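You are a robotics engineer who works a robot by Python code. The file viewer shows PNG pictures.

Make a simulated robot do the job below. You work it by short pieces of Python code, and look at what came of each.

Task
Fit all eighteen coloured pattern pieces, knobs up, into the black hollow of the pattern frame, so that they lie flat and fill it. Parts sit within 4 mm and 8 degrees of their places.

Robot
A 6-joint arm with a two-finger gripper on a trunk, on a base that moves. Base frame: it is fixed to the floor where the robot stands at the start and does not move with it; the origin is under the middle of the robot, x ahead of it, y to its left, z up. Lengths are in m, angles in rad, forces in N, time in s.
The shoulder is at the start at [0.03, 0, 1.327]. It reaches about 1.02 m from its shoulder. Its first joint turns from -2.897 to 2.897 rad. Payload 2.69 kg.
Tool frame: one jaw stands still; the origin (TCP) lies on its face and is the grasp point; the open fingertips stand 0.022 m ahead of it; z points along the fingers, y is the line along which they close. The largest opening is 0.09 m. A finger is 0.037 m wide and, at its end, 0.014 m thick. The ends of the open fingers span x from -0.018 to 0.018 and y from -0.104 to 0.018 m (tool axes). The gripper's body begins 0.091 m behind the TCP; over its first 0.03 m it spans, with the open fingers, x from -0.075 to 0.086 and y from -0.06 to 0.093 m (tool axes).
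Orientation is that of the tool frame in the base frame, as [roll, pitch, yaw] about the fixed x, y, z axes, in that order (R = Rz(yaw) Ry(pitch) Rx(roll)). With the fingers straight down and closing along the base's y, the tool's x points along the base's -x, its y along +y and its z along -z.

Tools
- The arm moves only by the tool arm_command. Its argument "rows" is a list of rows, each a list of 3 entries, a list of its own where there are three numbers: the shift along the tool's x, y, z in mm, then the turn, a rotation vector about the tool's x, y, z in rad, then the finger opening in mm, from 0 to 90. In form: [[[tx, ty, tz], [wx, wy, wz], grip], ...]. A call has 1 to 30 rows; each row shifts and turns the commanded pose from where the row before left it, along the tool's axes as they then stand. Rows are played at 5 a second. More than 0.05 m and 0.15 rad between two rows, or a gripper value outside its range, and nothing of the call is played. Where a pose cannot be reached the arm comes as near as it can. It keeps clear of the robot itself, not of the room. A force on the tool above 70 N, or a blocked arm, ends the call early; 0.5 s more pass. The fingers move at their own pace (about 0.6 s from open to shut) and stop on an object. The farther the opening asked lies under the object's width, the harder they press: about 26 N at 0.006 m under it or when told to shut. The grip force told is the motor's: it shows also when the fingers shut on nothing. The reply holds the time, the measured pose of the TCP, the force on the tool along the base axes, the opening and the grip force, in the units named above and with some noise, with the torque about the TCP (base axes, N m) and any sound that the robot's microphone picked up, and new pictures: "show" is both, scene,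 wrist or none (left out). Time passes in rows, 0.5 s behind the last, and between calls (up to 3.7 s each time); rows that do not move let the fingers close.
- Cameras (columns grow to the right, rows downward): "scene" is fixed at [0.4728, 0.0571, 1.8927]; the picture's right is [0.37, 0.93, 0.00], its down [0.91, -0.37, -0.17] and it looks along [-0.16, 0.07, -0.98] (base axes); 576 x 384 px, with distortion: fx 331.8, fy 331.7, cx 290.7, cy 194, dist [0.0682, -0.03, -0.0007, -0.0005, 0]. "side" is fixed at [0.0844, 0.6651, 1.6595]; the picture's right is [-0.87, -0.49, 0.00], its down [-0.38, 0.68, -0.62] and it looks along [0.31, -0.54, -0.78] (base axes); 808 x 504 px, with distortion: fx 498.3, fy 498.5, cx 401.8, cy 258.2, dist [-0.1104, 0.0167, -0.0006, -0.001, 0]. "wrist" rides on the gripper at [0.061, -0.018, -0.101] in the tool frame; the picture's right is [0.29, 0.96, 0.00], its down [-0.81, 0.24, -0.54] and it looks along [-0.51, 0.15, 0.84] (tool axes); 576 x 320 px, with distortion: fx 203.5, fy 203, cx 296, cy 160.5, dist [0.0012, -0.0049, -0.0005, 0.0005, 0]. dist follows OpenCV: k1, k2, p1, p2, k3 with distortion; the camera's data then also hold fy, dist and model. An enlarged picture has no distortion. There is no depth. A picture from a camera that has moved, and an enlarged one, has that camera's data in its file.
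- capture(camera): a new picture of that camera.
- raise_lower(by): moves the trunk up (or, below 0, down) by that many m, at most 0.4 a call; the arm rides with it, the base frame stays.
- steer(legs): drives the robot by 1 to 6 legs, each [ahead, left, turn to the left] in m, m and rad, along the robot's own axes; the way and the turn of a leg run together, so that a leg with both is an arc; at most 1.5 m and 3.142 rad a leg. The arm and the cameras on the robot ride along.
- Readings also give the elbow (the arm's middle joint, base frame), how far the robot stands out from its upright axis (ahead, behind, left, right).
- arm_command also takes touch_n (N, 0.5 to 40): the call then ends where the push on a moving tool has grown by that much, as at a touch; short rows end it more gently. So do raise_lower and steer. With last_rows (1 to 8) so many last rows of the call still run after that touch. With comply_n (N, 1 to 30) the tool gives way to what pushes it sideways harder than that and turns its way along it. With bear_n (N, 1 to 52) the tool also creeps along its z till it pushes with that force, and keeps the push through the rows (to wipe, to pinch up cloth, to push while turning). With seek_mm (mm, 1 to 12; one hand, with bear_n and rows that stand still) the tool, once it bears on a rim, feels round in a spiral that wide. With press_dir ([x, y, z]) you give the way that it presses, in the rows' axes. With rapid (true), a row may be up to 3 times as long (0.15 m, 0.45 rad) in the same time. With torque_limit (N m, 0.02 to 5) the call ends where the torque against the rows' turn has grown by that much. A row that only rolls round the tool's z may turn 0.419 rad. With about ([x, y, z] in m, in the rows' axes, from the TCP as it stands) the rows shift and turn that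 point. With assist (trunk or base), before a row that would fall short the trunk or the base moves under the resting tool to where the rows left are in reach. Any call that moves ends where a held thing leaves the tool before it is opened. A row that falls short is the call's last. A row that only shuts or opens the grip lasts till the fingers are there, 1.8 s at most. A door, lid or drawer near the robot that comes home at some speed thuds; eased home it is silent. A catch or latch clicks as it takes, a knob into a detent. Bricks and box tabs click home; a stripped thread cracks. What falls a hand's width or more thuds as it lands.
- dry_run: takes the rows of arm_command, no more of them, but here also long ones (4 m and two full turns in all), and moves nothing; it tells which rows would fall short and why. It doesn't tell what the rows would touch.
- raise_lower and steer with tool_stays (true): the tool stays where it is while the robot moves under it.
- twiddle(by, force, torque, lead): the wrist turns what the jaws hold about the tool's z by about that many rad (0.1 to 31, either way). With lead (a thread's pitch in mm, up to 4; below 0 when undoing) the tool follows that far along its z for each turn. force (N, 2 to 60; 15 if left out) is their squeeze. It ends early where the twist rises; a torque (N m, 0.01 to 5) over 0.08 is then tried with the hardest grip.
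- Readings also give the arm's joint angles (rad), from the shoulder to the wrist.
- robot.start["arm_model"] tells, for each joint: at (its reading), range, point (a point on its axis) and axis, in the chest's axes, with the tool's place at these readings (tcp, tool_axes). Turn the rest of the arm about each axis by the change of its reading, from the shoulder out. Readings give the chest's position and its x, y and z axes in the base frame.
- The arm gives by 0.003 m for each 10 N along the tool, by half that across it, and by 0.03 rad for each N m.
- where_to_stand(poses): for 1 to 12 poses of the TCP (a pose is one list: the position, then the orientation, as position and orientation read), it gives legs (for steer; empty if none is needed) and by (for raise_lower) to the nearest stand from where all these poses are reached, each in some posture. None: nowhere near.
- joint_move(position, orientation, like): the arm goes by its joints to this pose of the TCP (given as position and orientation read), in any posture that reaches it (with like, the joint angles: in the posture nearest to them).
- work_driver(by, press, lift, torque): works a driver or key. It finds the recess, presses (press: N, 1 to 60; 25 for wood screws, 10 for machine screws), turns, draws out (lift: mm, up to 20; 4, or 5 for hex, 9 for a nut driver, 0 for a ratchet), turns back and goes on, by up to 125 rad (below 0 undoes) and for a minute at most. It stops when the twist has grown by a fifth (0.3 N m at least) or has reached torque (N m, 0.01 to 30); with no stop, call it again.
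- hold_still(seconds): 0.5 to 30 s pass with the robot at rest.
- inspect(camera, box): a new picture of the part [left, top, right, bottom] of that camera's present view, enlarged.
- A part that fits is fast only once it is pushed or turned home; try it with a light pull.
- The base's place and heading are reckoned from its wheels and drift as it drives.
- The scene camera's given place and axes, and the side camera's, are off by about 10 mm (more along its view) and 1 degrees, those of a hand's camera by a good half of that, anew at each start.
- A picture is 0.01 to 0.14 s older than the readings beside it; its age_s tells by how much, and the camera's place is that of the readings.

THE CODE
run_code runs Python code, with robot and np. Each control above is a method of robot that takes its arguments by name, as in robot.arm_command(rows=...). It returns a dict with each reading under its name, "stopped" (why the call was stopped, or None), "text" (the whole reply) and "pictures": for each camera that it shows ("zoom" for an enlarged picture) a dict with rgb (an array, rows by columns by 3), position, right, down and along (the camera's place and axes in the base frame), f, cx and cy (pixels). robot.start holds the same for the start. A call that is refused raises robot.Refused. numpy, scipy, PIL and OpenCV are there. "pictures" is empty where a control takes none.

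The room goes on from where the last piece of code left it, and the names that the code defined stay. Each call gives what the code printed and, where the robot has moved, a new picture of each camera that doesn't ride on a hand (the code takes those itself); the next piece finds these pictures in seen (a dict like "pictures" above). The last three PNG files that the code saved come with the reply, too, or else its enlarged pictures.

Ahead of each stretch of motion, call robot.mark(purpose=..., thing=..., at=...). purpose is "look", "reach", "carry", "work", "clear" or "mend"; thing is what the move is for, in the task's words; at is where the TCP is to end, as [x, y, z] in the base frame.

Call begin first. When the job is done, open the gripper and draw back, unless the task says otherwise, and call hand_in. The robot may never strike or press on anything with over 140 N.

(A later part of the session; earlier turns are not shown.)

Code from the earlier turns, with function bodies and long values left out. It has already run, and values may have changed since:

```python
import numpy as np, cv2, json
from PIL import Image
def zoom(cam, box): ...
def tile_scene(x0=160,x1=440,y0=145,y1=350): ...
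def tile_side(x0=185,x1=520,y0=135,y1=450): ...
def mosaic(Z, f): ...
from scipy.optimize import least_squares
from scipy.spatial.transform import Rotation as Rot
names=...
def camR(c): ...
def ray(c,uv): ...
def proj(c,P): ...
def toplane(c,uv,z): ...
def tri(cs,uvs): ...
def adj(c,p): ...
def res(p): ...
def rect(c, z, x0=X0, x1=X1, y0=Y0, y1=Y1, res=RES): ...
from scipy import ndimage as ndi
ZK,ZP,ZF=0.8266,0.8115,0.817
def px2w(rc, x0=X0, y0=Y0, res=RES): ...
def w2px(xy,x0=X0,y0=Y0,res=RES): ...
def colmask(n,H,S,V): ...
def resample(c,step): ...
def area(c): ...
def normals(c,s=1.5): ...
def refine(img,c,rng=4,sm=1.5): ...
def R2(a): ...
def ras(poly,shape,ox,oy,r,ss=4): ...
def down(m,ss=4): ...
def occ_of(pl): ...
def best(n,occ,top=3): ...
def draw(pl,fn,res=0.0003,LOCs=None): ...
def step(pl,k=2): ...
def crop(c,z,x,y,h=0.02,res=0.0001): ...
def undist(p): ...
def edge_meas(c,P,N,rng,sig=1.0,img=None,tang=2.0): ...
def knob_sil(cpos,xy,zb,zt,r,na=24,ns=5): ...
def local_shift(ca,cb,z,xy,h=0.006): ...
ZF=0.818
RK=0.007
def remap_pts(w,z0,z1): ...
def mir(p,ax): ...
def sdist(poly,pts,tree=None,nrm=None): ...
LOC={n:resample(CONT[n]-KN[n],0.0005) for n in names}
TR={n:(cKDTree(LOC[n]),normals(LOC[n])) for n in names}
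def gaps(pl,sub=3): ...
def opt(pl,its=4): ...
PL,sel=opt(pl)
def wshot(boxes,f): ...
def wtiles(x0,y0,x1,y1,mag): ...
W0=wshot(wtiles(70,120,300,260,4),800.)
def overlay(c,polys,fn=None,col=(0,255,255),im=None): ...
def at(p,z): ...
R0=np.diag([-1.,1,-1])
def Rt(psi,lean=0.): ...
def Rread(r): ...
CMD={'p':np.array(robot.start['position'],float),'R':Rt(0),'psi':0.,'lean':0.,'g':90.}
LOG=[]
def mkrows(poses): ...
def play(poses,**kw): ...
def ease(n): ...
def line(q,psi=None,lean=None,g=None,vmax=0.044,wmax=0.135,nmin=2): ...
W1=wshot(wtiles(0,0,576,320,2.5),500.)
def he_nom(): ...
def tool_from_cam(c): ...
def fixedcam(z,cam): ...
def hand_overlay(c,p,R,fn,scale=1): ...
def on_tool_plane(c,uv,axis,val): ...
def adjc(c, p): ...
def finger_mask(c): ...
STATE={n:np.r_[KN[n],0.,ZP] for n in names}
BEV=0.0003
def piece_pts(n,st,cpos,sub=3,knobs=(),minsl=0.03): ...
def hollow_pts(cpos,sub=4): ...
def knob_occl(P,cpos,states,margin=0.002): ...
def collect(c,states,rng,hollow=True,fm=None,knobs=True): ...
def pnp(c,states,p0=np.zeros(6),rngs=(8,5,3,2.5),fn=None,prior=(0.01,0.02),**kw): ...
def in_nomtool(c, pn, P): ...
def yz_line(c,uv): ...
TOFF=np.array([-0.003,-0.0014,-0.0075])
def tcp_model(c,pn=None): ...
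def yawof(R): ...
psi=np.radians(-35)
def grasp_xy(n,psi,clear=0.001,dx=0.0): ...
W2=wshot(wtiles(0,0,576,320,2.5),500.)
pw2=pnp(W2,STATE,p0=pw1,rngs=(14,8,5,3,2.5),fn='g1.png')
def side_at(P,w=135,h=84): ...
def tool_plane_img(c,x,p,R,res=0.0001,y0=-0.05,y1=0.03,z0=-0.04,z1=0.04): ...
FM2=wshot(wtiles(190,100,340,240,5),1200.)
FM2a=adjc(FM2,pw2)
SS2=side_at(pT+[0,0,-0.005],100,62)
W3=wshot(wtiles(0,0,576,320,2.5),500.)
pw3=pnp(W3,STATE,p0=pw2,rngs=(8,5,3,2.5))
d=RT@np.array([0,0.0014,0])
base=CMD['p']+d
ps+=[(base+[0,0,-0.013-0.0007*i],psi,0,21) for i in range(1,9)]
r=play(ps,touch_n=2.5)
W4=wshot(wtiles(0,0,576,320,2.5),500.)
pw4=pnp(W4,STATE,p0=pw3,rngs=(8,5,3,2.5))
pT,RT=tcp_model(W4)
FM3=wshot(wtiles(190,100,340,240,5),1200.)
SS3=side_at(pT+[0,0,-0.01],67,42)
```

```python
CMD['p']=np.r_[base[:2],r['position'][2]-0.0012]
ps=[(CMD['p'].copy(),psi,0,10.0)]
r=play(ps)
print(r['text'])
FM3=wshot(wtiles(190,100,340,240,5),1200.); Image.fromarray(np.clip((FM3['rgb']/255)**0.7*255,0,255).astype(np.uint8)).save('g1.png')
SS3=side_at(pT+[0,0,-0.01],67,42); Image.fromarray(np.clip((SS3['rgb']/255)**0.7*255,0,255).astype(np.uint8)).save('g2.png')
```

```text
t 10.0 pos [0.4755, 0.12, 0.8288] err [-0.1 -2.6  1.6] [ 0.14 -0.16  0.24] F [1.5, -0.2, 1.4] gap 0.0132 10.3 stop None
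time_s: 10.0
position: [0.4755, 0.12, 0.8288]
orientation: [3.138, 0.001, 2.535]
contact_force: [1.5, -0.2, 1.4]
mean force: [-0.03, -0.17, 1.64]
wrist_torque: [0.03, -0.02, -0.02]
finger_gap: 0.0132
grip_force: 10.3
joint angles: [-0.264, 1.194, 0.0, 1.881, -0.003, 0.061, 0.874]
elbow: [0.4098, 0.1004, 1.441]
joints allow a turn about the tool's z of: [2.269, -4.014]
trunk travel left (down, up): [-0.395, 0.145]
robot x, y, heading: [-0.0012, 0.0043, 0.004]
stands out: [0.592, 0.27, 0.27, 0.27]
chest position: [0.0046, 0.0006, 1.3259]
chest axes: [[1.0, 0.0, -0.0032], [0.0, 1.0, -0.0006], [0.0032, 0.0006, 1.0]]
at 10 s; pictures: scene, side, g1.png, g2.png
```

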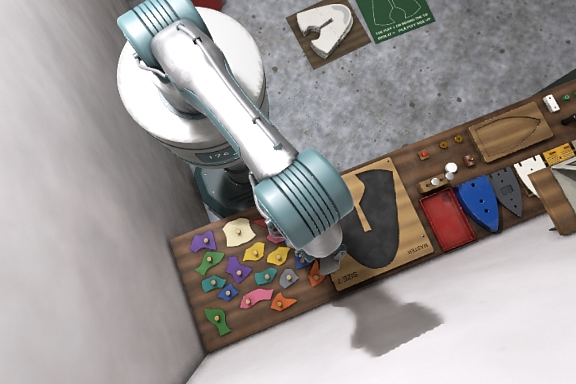

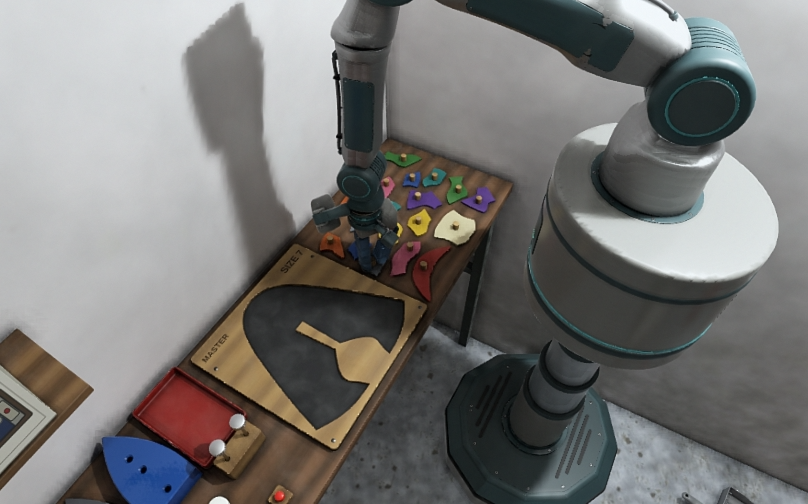

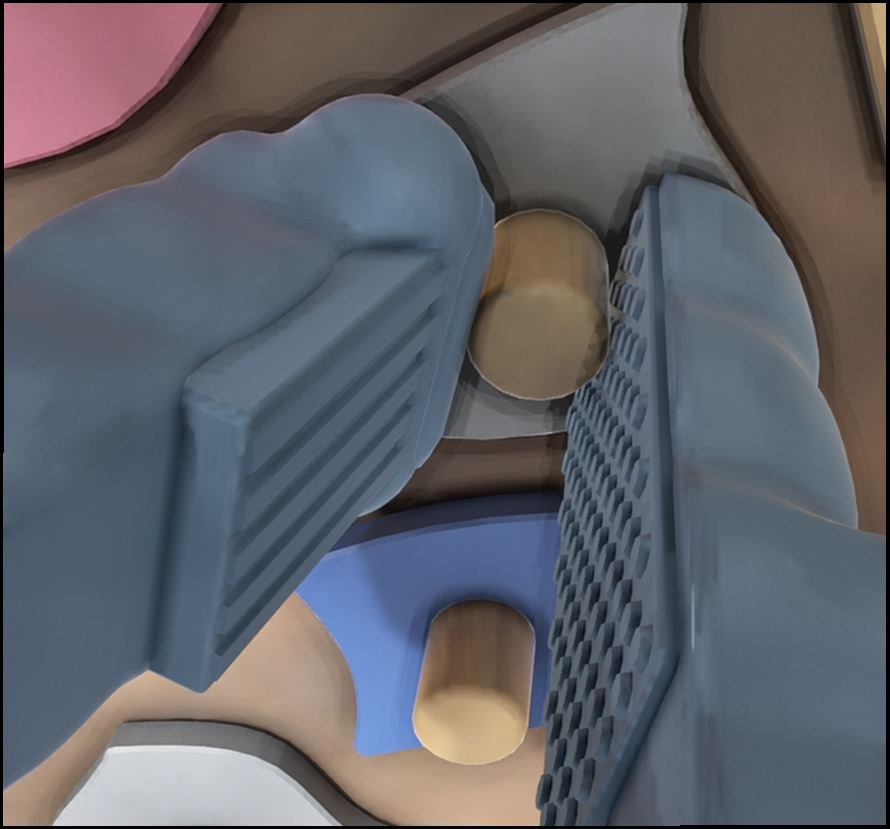

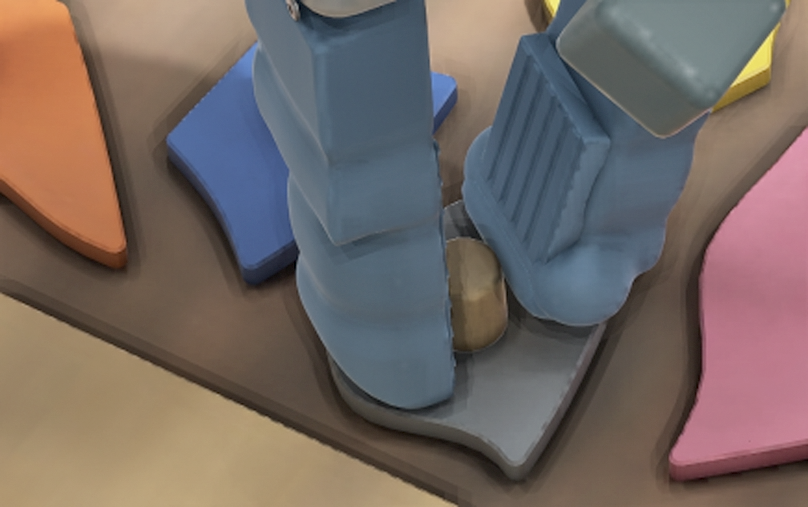

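```python
def arc(q,psi,lean=0.,g=None,ztravel=None,g0=None,up=2,dn=2,vmax=0.043,wmax=0.14):
    """rise, flow across, settle down to q"""
    g=CMD['g'] if g is None else g; g0=g if g0 is None else g0
    p0=CMD['p'].copy(); q=np.array(q,float)
    d=np.linalg.norm((q-p0)[:2]); a=np.hypot(psi-CMD['psi'],lean-CMD['lean']); n=3
    while True:
        s=ease(n); m=np.diff(np.r_[0,s]).max()
        if m*d<=vmax and m*a<=wmax: break
        n+=1
    out=[]
    for f in ([0.3,0.8] if up==2 else [0.7] if up==1 else []):
        out.append((np.r_[p0[:2],p0[2]+(ztravel-p0[2])*f],CMD['psi'],CMD['lean'],g0))
    for i,u in enumerate(s):
        z=ztravel if i<n-1 else ztravel+(q[2]-ztravel)*(0.25 if dn else 1)
        out.append((np.r_[(p0+(q-p0)*u)[:2],z],CMD['psi']+(psi-CMD['psi'])*u,CMD['lean']+(lean-CMD['lean'])*u,g))
    for f in ([0.75,1.0] if dn==2 else [1.0] if dn==1 else []):
        out.append((np.r_[q[:2],ztravel+(q[2]-ztravel)*f],psi,lean,g))
    return out
def fit_held(c,n,x0,rngs=(10,6,4,3),free=(0,1,5),fn=None,fm=None,verbose=True):
    """piece pose in the true tool frame: x=[kx,ky,kz(top),rx,ry,ang]; camera = picture's own pose, only relative geometry is used"""
    c['_f']=c['rgb'].astype(np.float32) if '_f' not in c else c['_f']
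    p,R=tool_from_cam(c); p=p+R@TOFF
    def pose(x):
        Rp=R@Rot.from_rotvec([x[3],x[4],0]).as_matrix()@R0@Rot.from_euler('z',x[5]).as_matrix(); return p+R@x[:3],Rp
    x=np.array(x0,float); free=list(free)
    L=at(LOC[n][::2],-BEV); Nl=at(TR[n][1][::2],0)
    for rng in rngs:
        t,Rp=pose(x); cl=Rp.T@(c['position']-t)
        v=L-cl; sl=np.sum(v[:,:2]*Nl[:,:2],1)/-v[:,2]
        ok=knob_occl(L,cl,{n:np.zeros(4)})
        Lk,Nk=knob_sil(cl,np.zeros(2),0,0.0157,RK,24)
        Pl=np.r_[L[ok],Lk]; Nn=np.r_[Nl[ok],Nk]; kind=np.r_[np.where(sl[ok]>-0.02,0,1),np.full(len(Lk),2)]
        Pl[kind==1]+=np.c_[-Nn[kind==1][:,:2]*0.0001,np.full((kind==1).sum(),-0.0003)]
        P=Pl@Rp.T+t; uv=proj(c,P); h,w=fm.shape
        k_=(uv[:,0]>0)&(uv[:,0]<w-1)&(uv[:,1]>0)&(uv[:,1]<h-1); k_[k_]=~fm[uv[k_,1].astype(int),uv[k_,0].astype(int)]
        Pl,Nn,kind,P=Pl[k_],Nn[k_],kind[k_],P[k_]
        q,nn,st,ok,_,_=edge_meas(c,P,Nn@Rp.T,rng,1.0); ok&=st>3
        Pl,q,nn,kind=Pl[ok],q[ok],nn[ok],kind[ok]
        def rs(y):
            xx=x.copy(); xx[free]=y; t,Rp=pose(xx)
            return np.r_[np.sum((proj(c,Pl@Rp.T+t)-q)*nn,1),((xx-x0)/[0.003,0.003,0.001,0.03,0.03,0.2])]
        s=least_squares(rs,x[free],x_scale=np.array([.001,.001,.001,.02,.02,.02])[free],loss='cauchy',f_scale=max(rng/5,0.8))
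        x[free]=s.x
    res=s.fun[:-6]
    if verbose: print('held',n,'mm',(x[:3]*1000).round(2),'deg',np.degrees(x[3:]).round(2),'n',[(int((kind==k_).sum()),round(float(np.median(res[kind==k_])),2) if (kind==k_).any() else 0) for k_ in range(3)],'mad',np.median(np.abs(res)).round(2))
    if fn:
        t,Rp=pose(x); im=np.clip((c['rgb']/255)**0.75*255,0,255).astype(np.uint8); im[fm]=im[fm]*0.7
        for u,r_ in zip(proj(c,Pl@Rp.T+t),res): cv2.circle(im,(int(u[0]*16),int(u[1]*16)),16,(0,255,255) if abs(r_)<1.2 else (255,0,0),-1,cv2.LINE_AA,4)
        c['_vis']=im; Image.fromarray(im).save(fn)
    return x
W5=wshot(wtiles(0,0,576,320,3),600.)
others={m:s_ for m,s_ in STATE.items() if m!='greyA'}
pw5=pnp(W5,others,p0=pw4,rngs=(8,5,3,2.5))
pT,RT=tcp_model(W5)
x0=np.r_[RT.T@(np.r_[STATE['greyA'][:2],ZP]-pT),0,0,-yawof(RT)]; x0[1]=-0.0065
print(x0,pT-CMD['p'],np.degrees(Rot.from_matrix(RT@CMD['R'].T).as_rotvec()))
xh=fit_held(W5,'greyA',x0,fm=W5['_fm'],fn='g1.png')
xh6=fit_held(W5,'greyA',xh,fm=W5['_fm'],free=range(6),rngs=(4,3))
```

```text
pnp n 563 mad 0.37 p [ 3.1 -0.9  0.6  6.2  0.2 -4.5] sd [0.1 0.1 0.1 0.4 0.4 0.4]
[ 0.0019 -0.0065  0.0235  0.      0.      0.6018] [ 0.0001 -0.0028  0.0077] [0.0016 0.1448 0.5168]
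held greyA mm [ 1.67 -7.55 23.46] deg [ 0.    0.   37.03] n [(12, -0.15), (30, -0.07), (31, -0.3)] mad 0.44
held greyA mm [ 2.5  -7.85 21.99] deg [ 1.01 -0.43 35.08] n [(17, -0.13), (23, -0.22), (29, 0.07)] mad 0.25
at 10 s; pictures: g1.png
```

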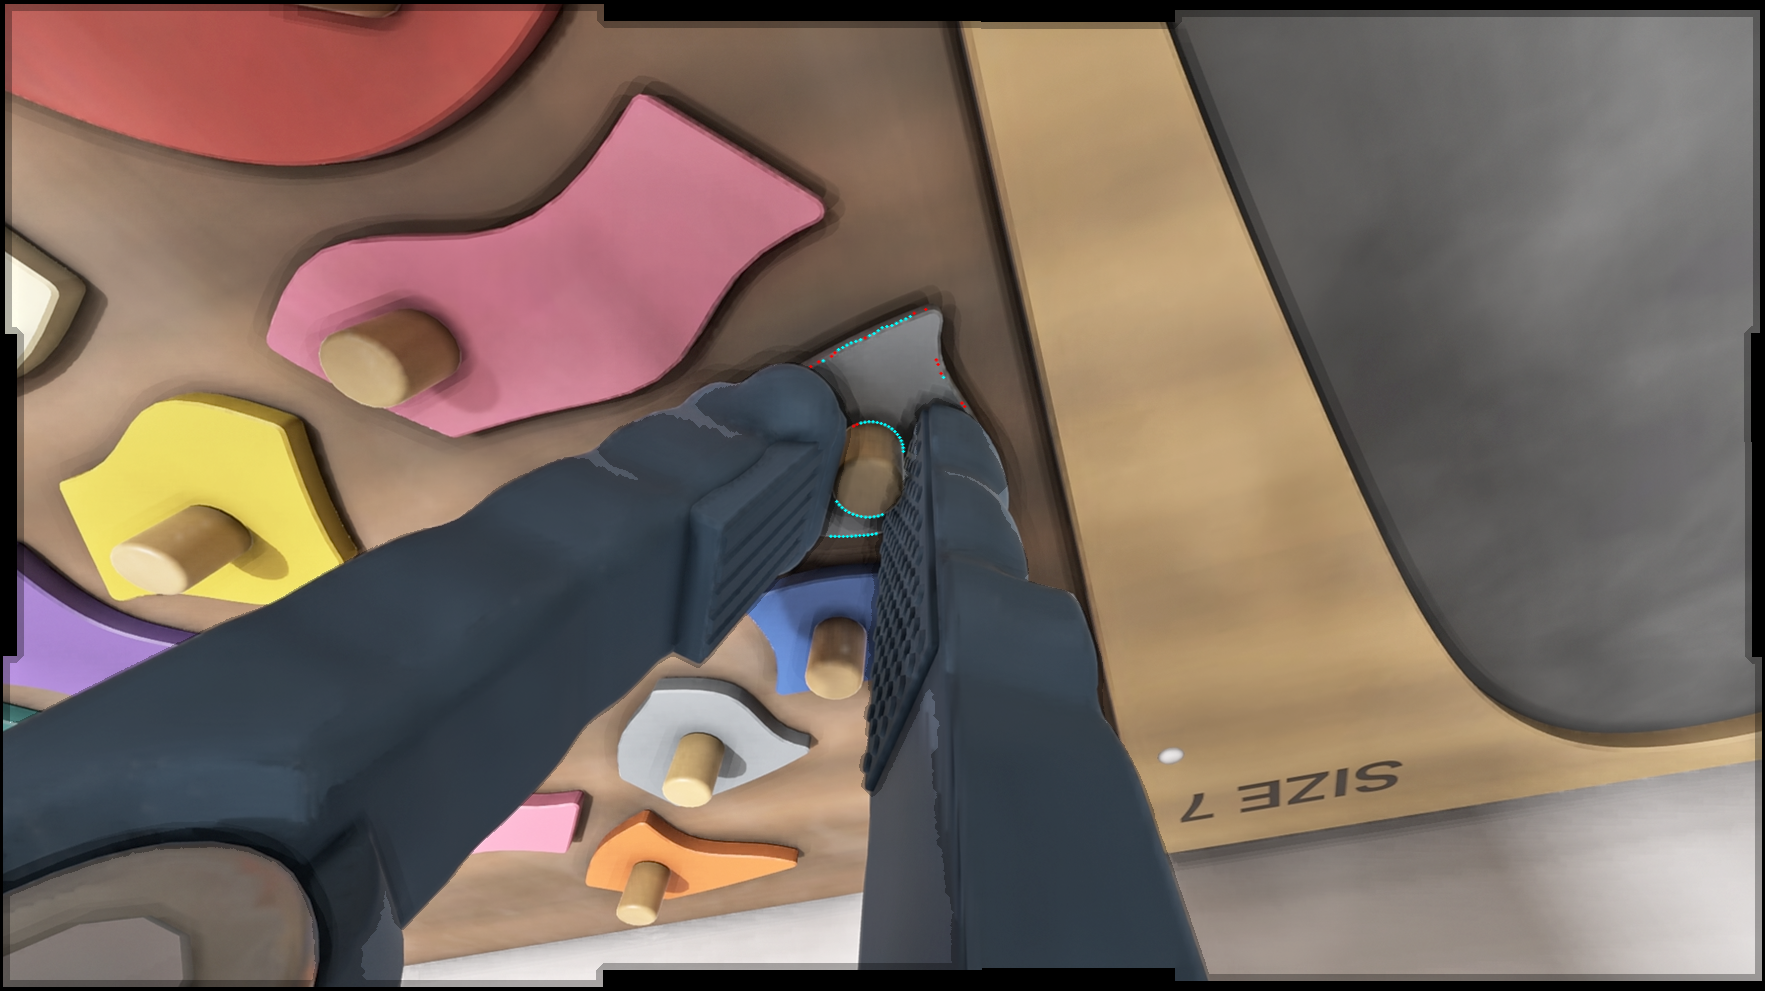

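```python
for W in (W2,W3,W4,W5):
    p_,R_=tcp_model(W); x0=np.r_[R_.T@(np.r_[STATE['greyA'][:2],ZP]-p_),0,0,-yawof(R_)]
    rv=Rot.from_matrix(R_.T@Rt(yawof(R_))).as_rotvec(); x0[3:5]=rv[:2]
    print('expected',(x0[:3]*1000).round(2),np.degrees(x0[3:]).round(2))
    fit_held(W,'greyA',x0,fm=W['_fm'])
H5=wshot(wtiles(235,75,345,195,6),1200.)
def warp_mask(src,m,dst):
    h,w=dst['rgb'].shape[:2]; s=dst['f']/src['f']
    M=np.array([[s,0,dst['cx']-src['cx']*s],[0,s,dst['cy']-src['cy']*s]])
    return cv2.warpAffine(m.astype(np.uint8),M,(w,h),flags=cv2.INTER_NEAREST,borderValue=1)>0
fm=warp_mask(W5,W5['_fm'],H5)|ndi.binary_dilation(H5['rgb'].sum(2)==0,iterations=8)
x=fit_held(H5,'greyA',xh,fm=fm,fn='g1.png',rngs=(10,6,4))
Image.fromarray(H5['_vis']).resize((H5['_vis'].shape[1]*2,H5['_vis'].shape[0]*2),Image.BICUBIC).save('g1.png')
```

```text
expected [ -1.25 -10.83  48.53] [-0.13 -0.23 34.57]
held greyA mm [ -1.01 -10.59  48.53] deg [-0.13 -0.23 35.49] n [(36, -0.51), (62, -0.78), (36, -0.59)] mad 0.76
expected [-0.03 -7.42 37.72] [-0.09 -0.11 34.49]
held greyA mm [ 0.28 -9.05 37.72] deg [-0.09 -0.11 35.49] n [(33, -0.91), (59, -0.76), (38, -0.82)] mad 0.91
expected [ 1.49 -7.38 23.05] [-0.09 -0.11 34.49]
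held greyA mm [ 1.71 -9.53 23.05] deg [-0.09 -0.11 35.65] n [(27, -0.37), (32, -0.75), (41, -0.3)] mad 0.52
expected [ 1.9  -7.09 23.46] [-0.08 -0.12 34.48]
held greyA mm [ 1.67 -7.57 23.46] deg [-0.08 -0.12 36.91] n [(12, -0.12), (28, -0.04), (31, -0.33)] mad 0.42
held greyA mm [ 1.65 -7.56 23.46] deg [ 0.    0.   36.78] n [(13, -0.12), (30, -0.04), (30, -0.02)] mad 0.61
at 10 s; pictures: g1.png
```

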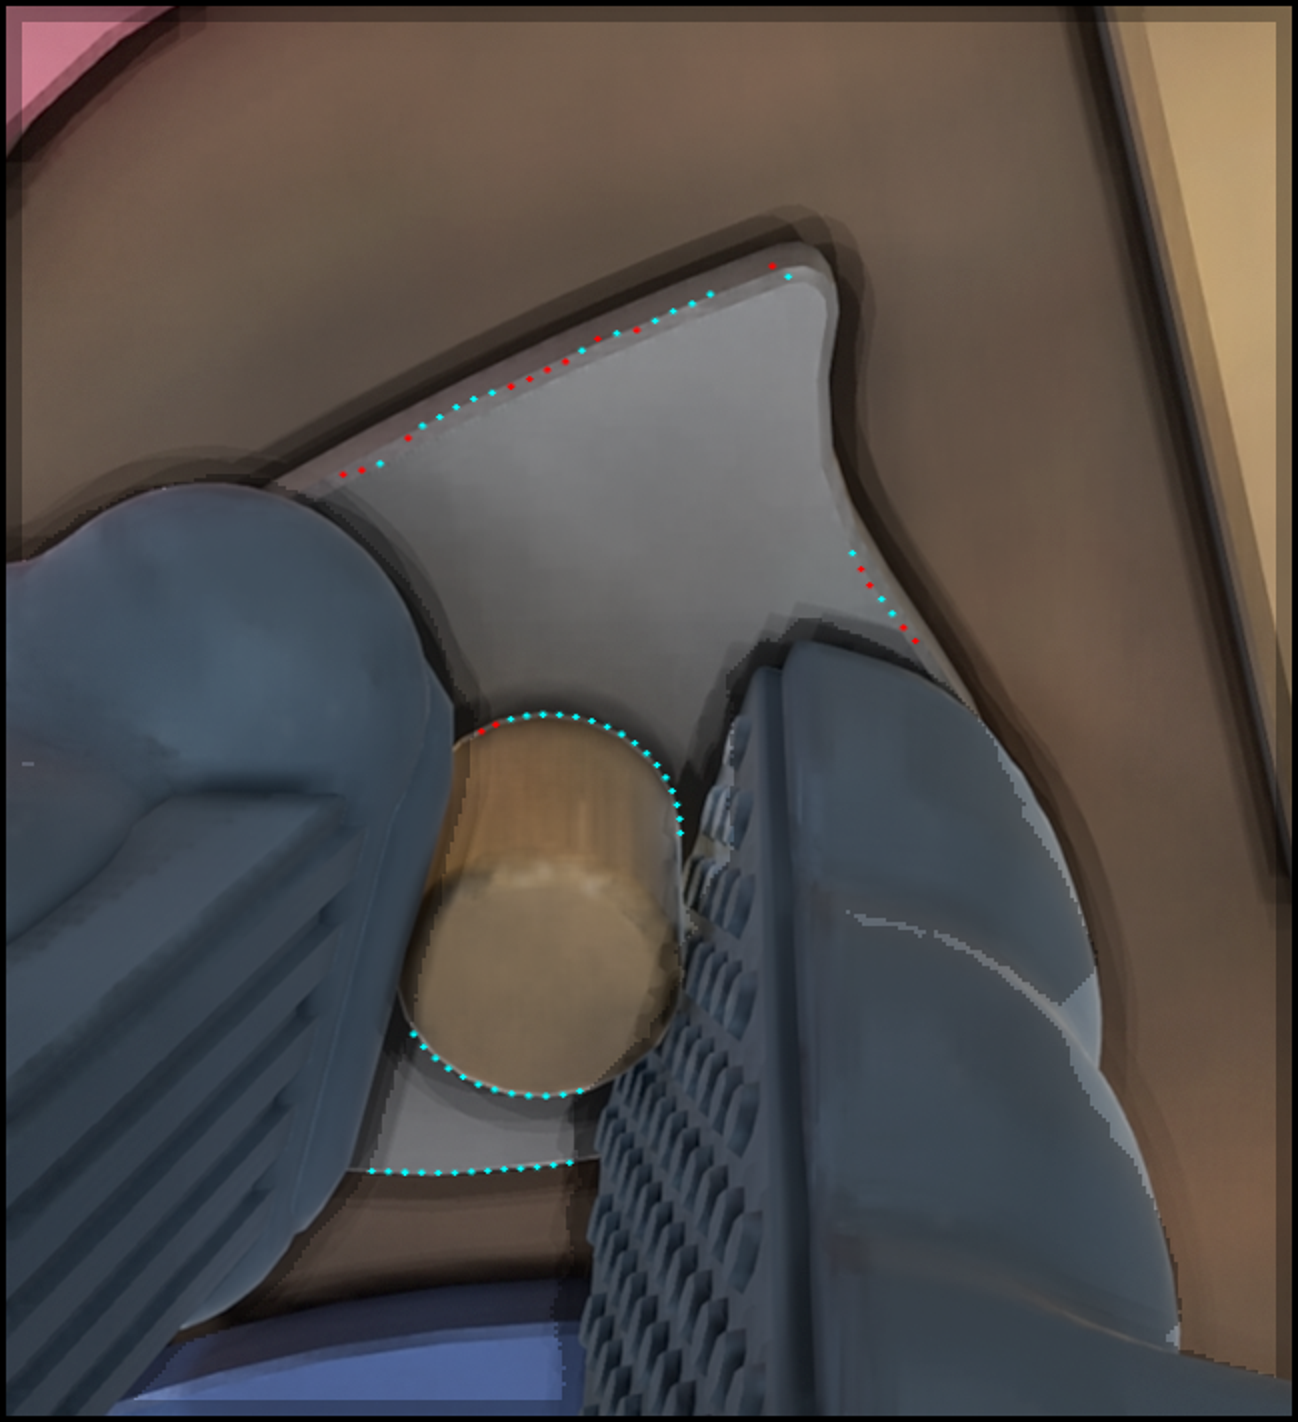

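```python
rd=[robot.start]+LOG
for W,r_ in zip((W0,W1,W2,W3,W4,W5),rd):
    pc,Rc=tool_from_cam(W); pt,Rt_=tcp_model(W)
    print(r_['time_s'],'read',r_['position'],'pic-read',((pc-r_['position'])*1000).round(1),'true-read',((pt-r_['position'])*1000).round(1),'true-pic',((pt-pc)*1000).round(1),
      'rot pic-read',(Rot.from_matrix(Rc@Rread(r_).T).as_rotvec()*1000).round(1),'true-pic',(Rot.from_matrix(Rt_@Rc.T).as_rotvec()*1000).round(1), r_['joint angles'],r_['chest position'])
c=robot.capture(camera='wrist'); print(c['text'],c['taken'],{a:b for a,b in c['pictures']['wrist'].items() if a!='rgb'},W5['position'])
```

```text
0.0 read [0.0845, 0.4572, 1.1414] pic-read [-1.6 -0.8  0.3] true-read [-0.8 -2.4  6.4] true-pic [ 0.8 -1.6  6.1] rot pic-read [ 0. -0. -0.] true-pic [-1.3  3.1  7. ] [-1.454, 0.466, 0.0, 2.093, 0.0, 0.581, 1.454] [0.0014, 0.0025, 1.3258]
3.1 read [0.3328, 0.262, 1.0122] pic-read [-0.5  0.9  1. ] true-read [1.5 0.2 7.7] true-pic [ 1.9 -0.7  6.8] rot pic-read [ 0.2 -0.5  1.7] true-pic [-1.9  4.5  5.1] [-0.716, 0.695, 0.0, 2.262, -0.026, 0.183, 0.824] [0.0018, 0.001, 1.3262]
5.6 read [0.473, 0.1239, 0.8533] pic-read [0.7 1.  0.3] true-read [2.4 0.8 6.7] true-pic [ 1.6 -0.1  6.4] rot pic-read [0.7 0.8 2.4] true-pic [-1.   5.5  4.8] [-0.272, 1.133, 0.0, 1.918, 0.01, 0.087, 0.873] [0.005, 0.0007, 1.3258]
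6.9 read [0.4737, 0.1212, 0.8433] pic-read [-1.   1.6 -0.6] true-read [0.6 0.1 5.9] true-pic [ 1.6 -1.5  6.5] rot pic-read [-3.4  0.5 -0.6] true-pic [0.8 4.7 5.1] [-0.267, 1.159, 0.0, 1.908, -0.007, 0.07, 0.883] [0.0048, 0.0009, 1.3258]
9.5 read [0.4753, 0.1204, 0.8284] pic-read [-1.5 -0.6  0. ] true-read [ 0.2 -0.   6.1] true-pic [1.7 0.6 6.1] rot pic-read [-2.3 -1.2  0.8] true-pic [-0.3  6.5  3.8] [-0.264, 1.194, 0.0, 1.881, -0.007, 0.061, 0.878] [0.0048, 0.0008, 1.3258]
10.0 read [0.4755, 0.12, 0.8288] pic-read [-1.5 -0.6  0. ] true-read [ 0.2 -0.1  6.1] true-pic [1.6 0.5 6.1] rot pic-read [-2.1 -1.2  0.8] true-pic [-0.2  6.6  3.9] [-0.264, 1.194, 0.0, 1.881, -0.003, 0.061, 0.874] [0.0046, 0.0006, 1.3259]
taken  {'position': array([0.4132, 0.1393, 0.9296]), 'right': array([0.3091, 0.951 , 0.0011]), 'down': array([ 0.8008, -0.2609,  0.5392]), 'along': array([ 0.513 , -0.1657, -0.8422]), 'f': 203.5, 'cx': 296.0, 'cy': 160.5, 'fy': 203.0, 'dist': array([ 0.0012, -0.0049, -0.0005,  0.0005,  0.    ]), 'model': 'radial', 'age_s': 0.044} [0.4132 0.1393 0.9296]
at 10 s; pictures: none, as the robot has not moved
```

```python
def piece_to_tcp(xh,goal,ztop):
    # model-frame TCP and yaw that put the held piece at goal=(x,y,ang)
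    psi=(goal[2]-xh[5]+np.pi)%(2*np.pi)-np.pi
    psi+=2*np.pi*np.round((CMD['psi']+((goal[2]-STATE[CUR][2]+np.pi)%(2*np.pi)-np.pi)-psi)/(2*np.pi))
    return np.r_[goal[:2],ztop]-Rt(psi)@xh[:3],psi
CUR='greyA'; xh=x.copy(); xh[5]=np.radians(36)
pT,RT=tcp_model(W5); OFF=np.array([-0.0002,-0.0013,0.0077]); YOFF=np.radians(0.45)
goal=PL['greyA']+np.array([0.0015,0.0015,0])
q,ps_=piece_to_tcp(xh,goal,ZF+0.0095)
ps=arc(q-OFF,ps_-YOFF,ztravel=CMD['p'][2]+0.034); ps.append(ps[-1])
print(len(ps),q,np.degrees(ps_),robot.dry_run(rows=mkrows(ps))['text'])
robot.mark(purpose='carry',thing='grey pattern piece',at=[float(v) for v in (q-OFF-[0,0,0.0095])])
r=play(ps)
W6=wshot(wtiles(0,0,576,320,3),600.)
pw6=pnp(W6,others,p0=pw5,rngs=(14,8,5,3,2.5),fn='g1.png')
pT,RT=tcp_model(W6); print((pT-CMD['p'])*1000,(pT-r['position'])*1000,np.degrees(Rot.from_matrix(RT@CMD['R'].T).as_rotvec()))
H6=wshot(wtiles(235,75,345,195,6),1200.)
fm=warp_mask(W6,W6['_fm'],H6)|ndi.binary_dilation(H6['rgb'].sum(2)==0,iterations=8)
x=fit_held(H6,'greyA',xh,fm=fm,fn='g2.png',rngs=(10,6,4))
Image.fromarray(H6['_vis']).resize((H6['_vis'].shape[1]*2,H6['_vis'].shape[0]*2),Image.BICUBIC).save('g2.png')
SS3=side_at(pT+[0,0,-0.02],90,56); Image.fromarray(np.clip((SS3['rgb']/255)**0.7*255,0,255).astype(np.uint8)).save('g3.png')
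```

```text
11 [0.3724 0.2122 0.851 ] -19.155954818359657 every row is in reach
t 12.7 pos [0.3736, 0.2111, 0.8442] err [ 1.  -2.4  0.9] [-0.16 -0.    0.03] F [0.2, 1.1, 0.7] gap 0.0128 12.0 stop None
pnp n 594 mad 0.34 p [ 2.7 -0.5  0.6  3.9  2.8 -6. ] sd [0.1 0.1 0.  0.3 0.4 0.2]
[ 1.2101 -1.8037  6.9133] [0.1892 0.6336 5.9704] [-0.1925  0.2083  0.3668]
held greyA mm [ 1.6  -7.41 23.46] deg [ 0.    0.   33.82] n [(19, -1.19), (26, 0.79), (27, -0.06)] mad 0.87
at 13 s; pictures: scene, side, g1.png, g2.png, g3.png
```

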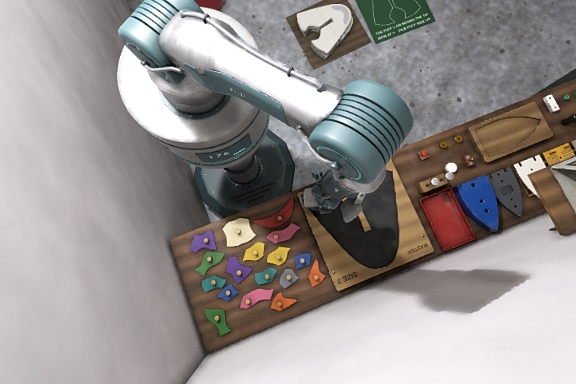

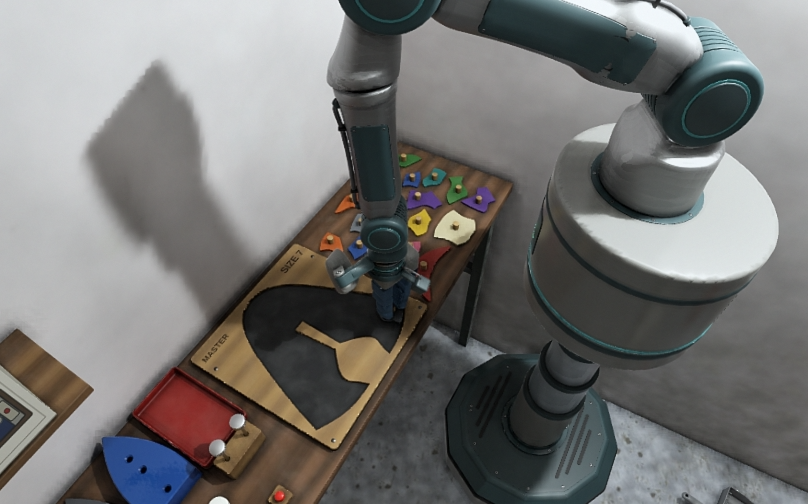

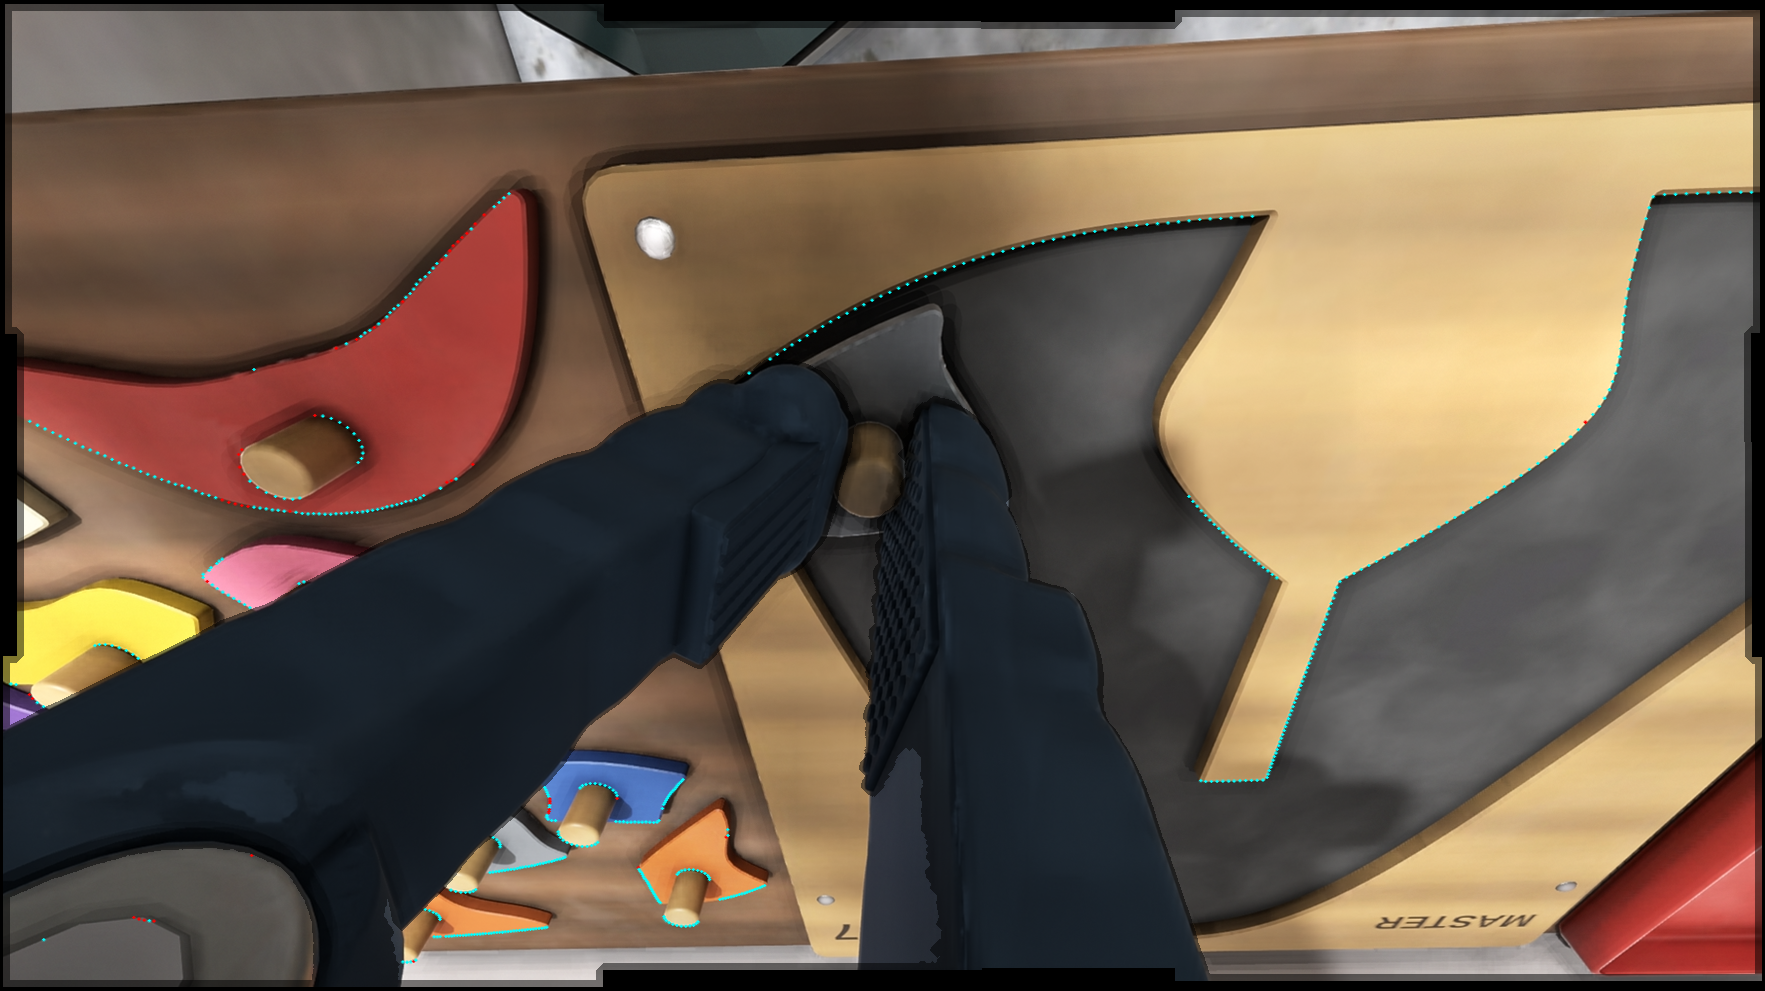

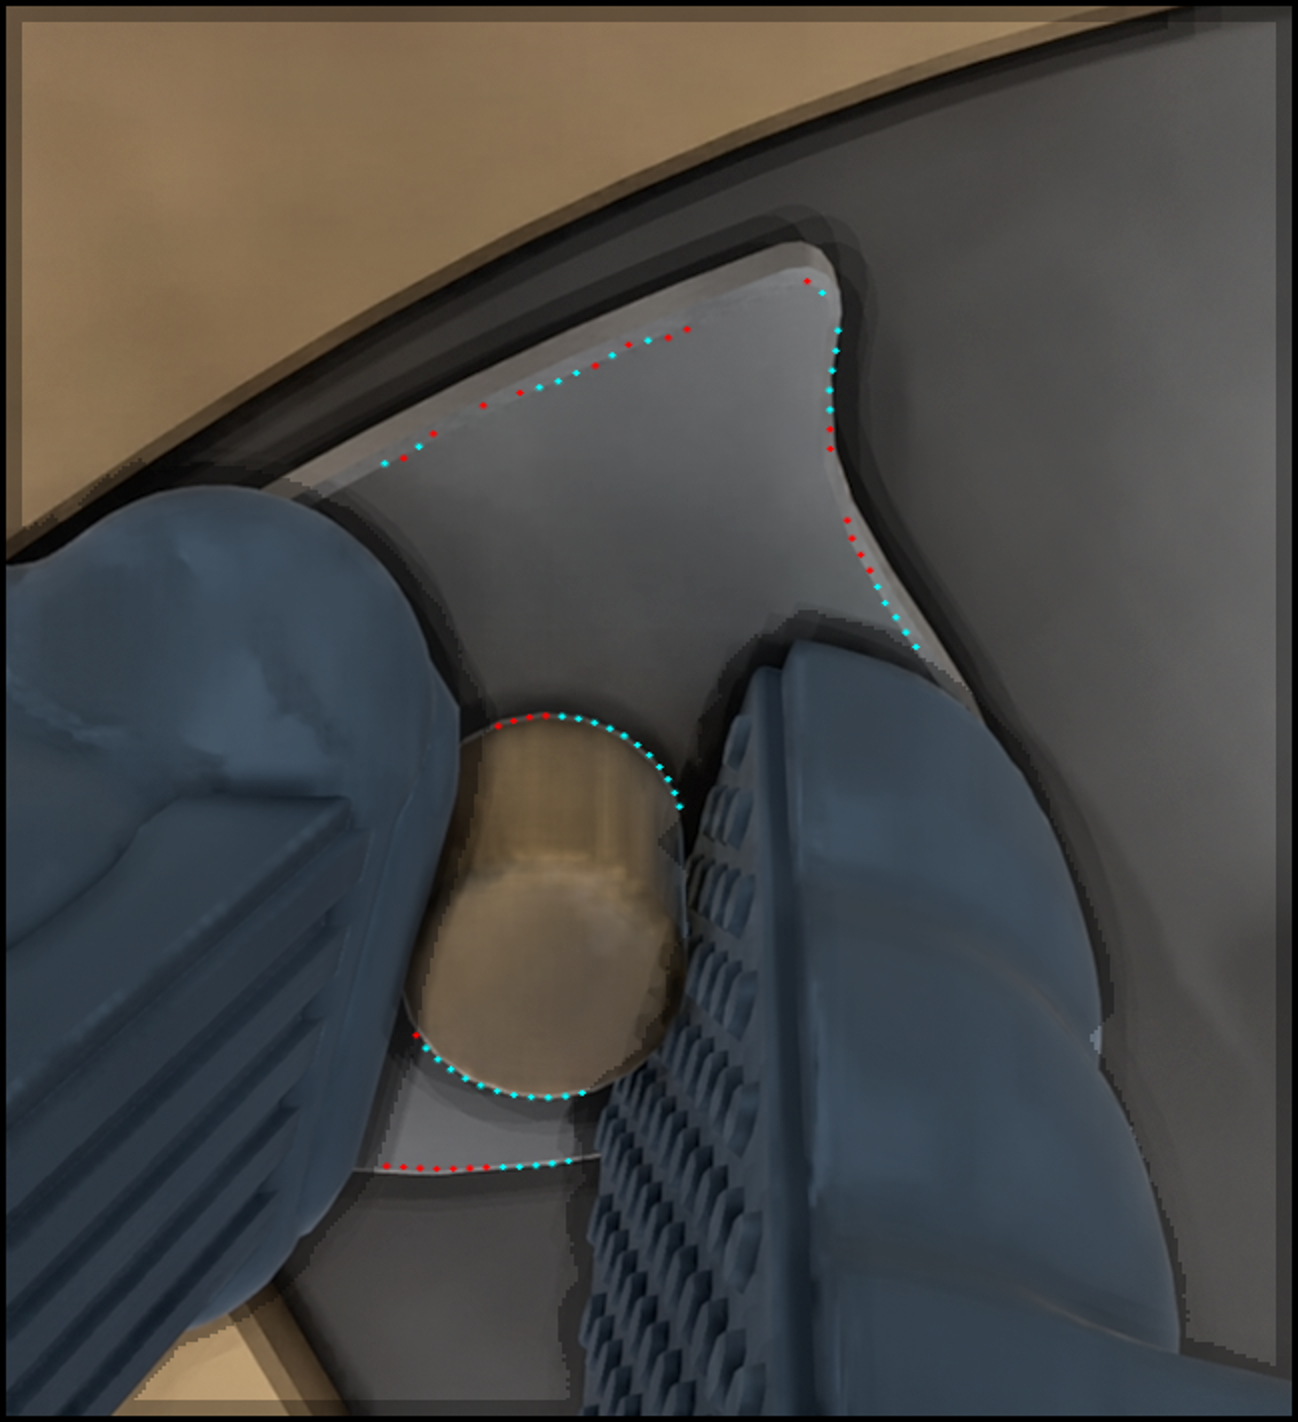

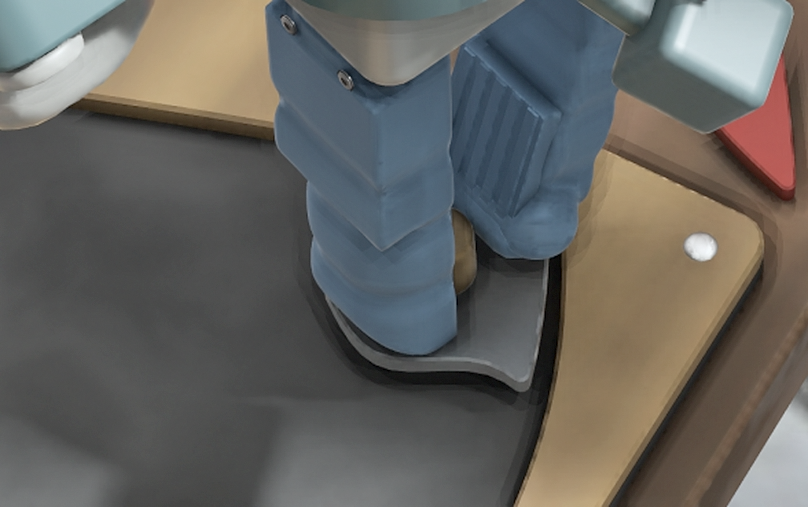

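```python
from scipy.optimize import minimize
THK=0.006; CH=0.0007; OUT=0.0
LS={n:ndi.gaussian_filter1d(LOC[n],1.2,axis=0,mode='wrap') for n in names}
def piece_curves(n,cl,thk,sub=2,out=None):
    out=OUT if out is None else out
    L=LS[n][::sub]; N=TR[n][1][::sub]; v=at(L,0)-cl; sl=np.sum(v[:,:2]*N,1)/-v[:,2]
    c1=at(L+N*(out-CH),0); c2=at(L+N*out,-CH); c3=at(L+N*out,-thk)
    ok=knob_occl(at(L,0),cl,{n:np.zeros(4)})
    Lk,Nk=knob_sil(cl,np.zeros(2),0,0.0155,RK,24); N3=at(N,0)
    m1=ok; m2=ok&(sl<1); m3=ok&(sl<0)
    P=np.r_[c1[m1],c2[m2],c3[m3],Lk]; NN=np.r_[N3[m1],N3[m2],N3[m3],Nk]
    w=np.r_[np.where(sl[m1]>1,1,0.3),np.where(sl[m2]>0,1,0.4),np.ones(m3.sum()),np.full(len(Lk),1.0)]
    return P,NN,w
def grads(c,sig):
    key='_g%.1f'%sig
    if key not in c:
        f=(c['rgb'].astype(np.float32)/255)**0.7*255; f=cv2.GaussianBlur(f,(0,0),sig)
        c[key]=(cv2.Sobel(f,cv2.CV_32F,1,0,ksize=3)/8*sig,cv2.Sobel(f,cv2.CV_32F,0,1,ksize=3)/8*sig)
    return c[key]
def samp(im,uv): return cv2.remap(im,uv[:,0].astype(np.float32)[None],uv[:,1].astype(np.float32)[None],cv2.INTER_LINEAR)[0]
def img_normals(c,P,N):
    uv=proj(c,P); t=proj(c,P+np.cross([0,0,1.],N)*1e-4)-uv; t/=np.linalg.norm(t,axis=1)[:,None]+1e-12
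    return uv,np.c_[t[:,1],-t[:,0]]
def escore(c,P,nn,w,sig):
    gx,gy=grads(c,sig); uv=proj(c,P)
    g=np.linalg.norm(samp(gx,uv)*nn[:,:1]+samp(gy,uv)*nn[:,1:],axis=1)
    return np.sum(w*np.sqrt(g+1))
def held_pose(c,x):
    p,R=tool_from_cam(c); p=p+R@TOFF
    return p+R@x[:3],R@Rot.from_rotvec([x[3],x[4],0]).as_matrix()@R0@Rot.from_euler('z',x[5]).as_matrix()
def fit_held2(c,n,x0,fm,free=(0,1,5),sigs=(4,2,1.2),thk=None,fn=None,verbose=True,scan=True):
    thk=THK if thk is None else thk
    x=np.array(x0,float); free=list(free); sc=np.array([.0003,.0003,.0005,.01,.01,.01])[free]
    for k_,sig in enumerate(sigs):
        t,Rp=held_pose(c,x); Pl,Nl,w=piece_curves(n,Rp.T@(c['position']-t),thk)
        uv,nn=img_normals(c,Pl@Rp.T+t,Nl@Rp.T); h_,w_=fm.shape
        ok=(uv[:,0]>0)&(uv[:,0]<w_-1)&(uv[:,1]>0)&(uv[:,1]<h_-1); ok[ok]=~fm[uv[ok,1].astype(int),uv[ok,0].astype(int)]
        Pl,nn,w=Pl[ok],nn[ok],w[ok]
        def f(y):
            xx=x.copy(); xx[free]+=y*sc; t,Rp=held_pose(c,xx); return -escore(c,Pl@Rp.T+t,nn,w,sig)/w.sum()
        starts=[np.zeros(len(free))]
        if scan and k_==0:
            G=[np.array([a,b]+[0]*(len(free)-3)+[d],float) for a in (-4,-2,0,2,4) for b in (-2,0,2) for d in np.arange(-12,12.1,2)]
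            starts=sorted(G,key=f)[:3]
        s=min((minimize(f,y0,method='Nelder-Mead',options=dict(initial_simplex=y0+np.r_[np.zeros((1,len(free))),np.eye(len(free))],xatol=0.03,fatol=1e-4)) for y0 in starts),key=lambda s:s.fun)
        x[free]+=s.x*sc
    if verbose: print('held',n,'mm',(x[:3]*1000).round(2),'deg',np.degrees(x[3:]).round(2),'n',len(w),'score',round(-s.fun,3))
    t,Rp=held_pose(c,x); im=np.clip((c['rgb']/255)**0.75*255,0,255).astype(np.uint8)
    for u in proj(c,Pl@Rp.T+t): cv2.circle(im,(int(u[0]*16),int(u[1]*16)),12,(0,255,255),-1,cv2.LINE_AA,4)
    c['_vis']=im
    if fn: Image.fromarray(im).save(fn)
    return x,-s.fun
for thk in (0.004,0.005,0.0055,0.006,0.007):
    for z in (0.022,0.0227,0.0235):
        x0=xh.copy(); x0[2]=z; x0[0]+=(0.0235-z)*0.5
        x,sc_=fit_held2(H6,'greyA',x0,fm,thk=thk,verbose=False,sigs=(3,1.2)); print(thk,z,(x[:3]*1000).round(2),np.degrees(x[5]).round(2),round(sc_,3))
```

```text
0.004 0.022 [ 2.44 -7.55 22.  ] 36.89 3.871
0.004 0.0227 [ 2.74 -7.74 22.7 ] 33.73 3.596
0.004 0.0235 [ 2.52 -7.67 23.5 ] 33.68 3.565
0.005 0.022 [ 2.52 -7.55 22.  ] 34.2 4.166
0.005 0.0227 [ 2.48 -7.62 22.7 ] 33.87 3.797
0.005 0.0235 [ 2.33 -7.6  23.5 ] 33.7 3.643
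0.0055 0.022 [ 2.48 -7.57 22.  ] 34.1 4.345
0.0055 0.0227 [ 1.98 -7.4  22.7 ] 36.46 3.877
0.0055 0.0235 [ 2.19 -7.53 23.5 ] 33.83 3.649
0.006 0.022 [ 2.41 -7.56 22.  ] 34.04 4.425
0.006 0.0227 [ 2.21 -7.57 22.7 ] 33.85 4.08
0.006 0.0235 [ 2.04 -7.52 23.5 ] 33.77 3.664
0.007 0.022 [ 2.26 -7.53 22.  ] 33.99 4.255
0.007 0.0227 [ 2.   -7.47 22.7 ] 33.88 4.307
0.007 0.0235 [ 1.75 -7.48 23.5 ] 33.67 3.982
at 13 s; pictures: none, as the robot has not moved
```

```python
res_=[]
for OUT in (0,0.00015,0.0003,0.00045):
    for z in (0.0215,0.0222,0.023):
        x0=xh.copy(); x0[2]=z; x0[0]+=(0.0235-z)*0.5; x0[5]=np.radians(35)
        x,sc_=fit_held2(H6,'greyA',x0,fm,thk=0.006,verbose=False,sigs=(3,1.2)); print(OUT,z,(x[:3]*1000).round(2),np.degrees(x[5]).round(2),round(sc_,3)); res_.append((sc_,OUT,x))
_,OUT,x=max(res_,key=lambda t:t[0])
x,_=fit_held2(H6,'greyA',x,fm,free=(0,1,2,5),sigs=(2,1.2),scan=False)
Image.fromarray(H6['_vis']).resize((H6['_vis'].shape[1]*2,H6['_vis'].shape[0]*2),Image.BICUBIC).save('g2.png')
Hr=adjc(wshot(wtiles(50,50,200,175,6),1200.),pw6)
P,N,w=piece_curves('red',Hr['position']-np.r_[STATE['red'][:2],ZP],0.006,out=0)
im=np.clip((Hr['rgb']/255)**0.75*255,0,255).astype(np.uint8)
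for u in proj(Hr,P+np.r_[STATE['red'][:2],ZP]): cv2.circle(im,(int(u[0]*16),int(u[1]*16)),12,(0,255,255),-1,cv2.LINE_AA,4)
Image.fromarray(im).resize((im.shape[1]*2,im.shape[0]*2),Image.BICUBIC).save('g1.png')
```

```text
0 0.0215 [ 2.6  -7.61 21.5 ] 34.1 4.443
0 0.0222 [ 2.34 -7.54 22.2 ] 34.04 4.359
0 0.023 [ 2.09 -7.53 23.  ] 33.82 3.921
0.00015 0.0215 [ 2.51 -7.77 21.5 ] 33.9 4.396
0.00015 0.0222 [ 2.23 -7.56 22.2 ] 34.19 4.575
0.00015 0.023 [ 1.9  -7.49 23.  ] 34.15 4.348
0.0003 0.0215 [ 2.41 -7.99 21.5 ] 33.51 4.033
0.0003 0.0222 [ 2.16 -7.7  22.2 ] 34.02 4.381
0.0003 0.023 [ 1.8  -7.48 23.  ] 34.3 4.613
0.00045 0.0215 [ 1.92 -7.6  21.5 ] 34.56 3.742
0.00045 0.0222 [ 2.05 -7.94 22.2 ] 33.63 4.009
0.00045 0.023 [ 1.73 -7.62 23.  ] 34.16 4.405
held greyA mm [ 1.82 -7.49 22.94] deg [ 0.    0.   34.34] n 201 score 4.613
at 13 s; pictures: g2.png, g1.png
```

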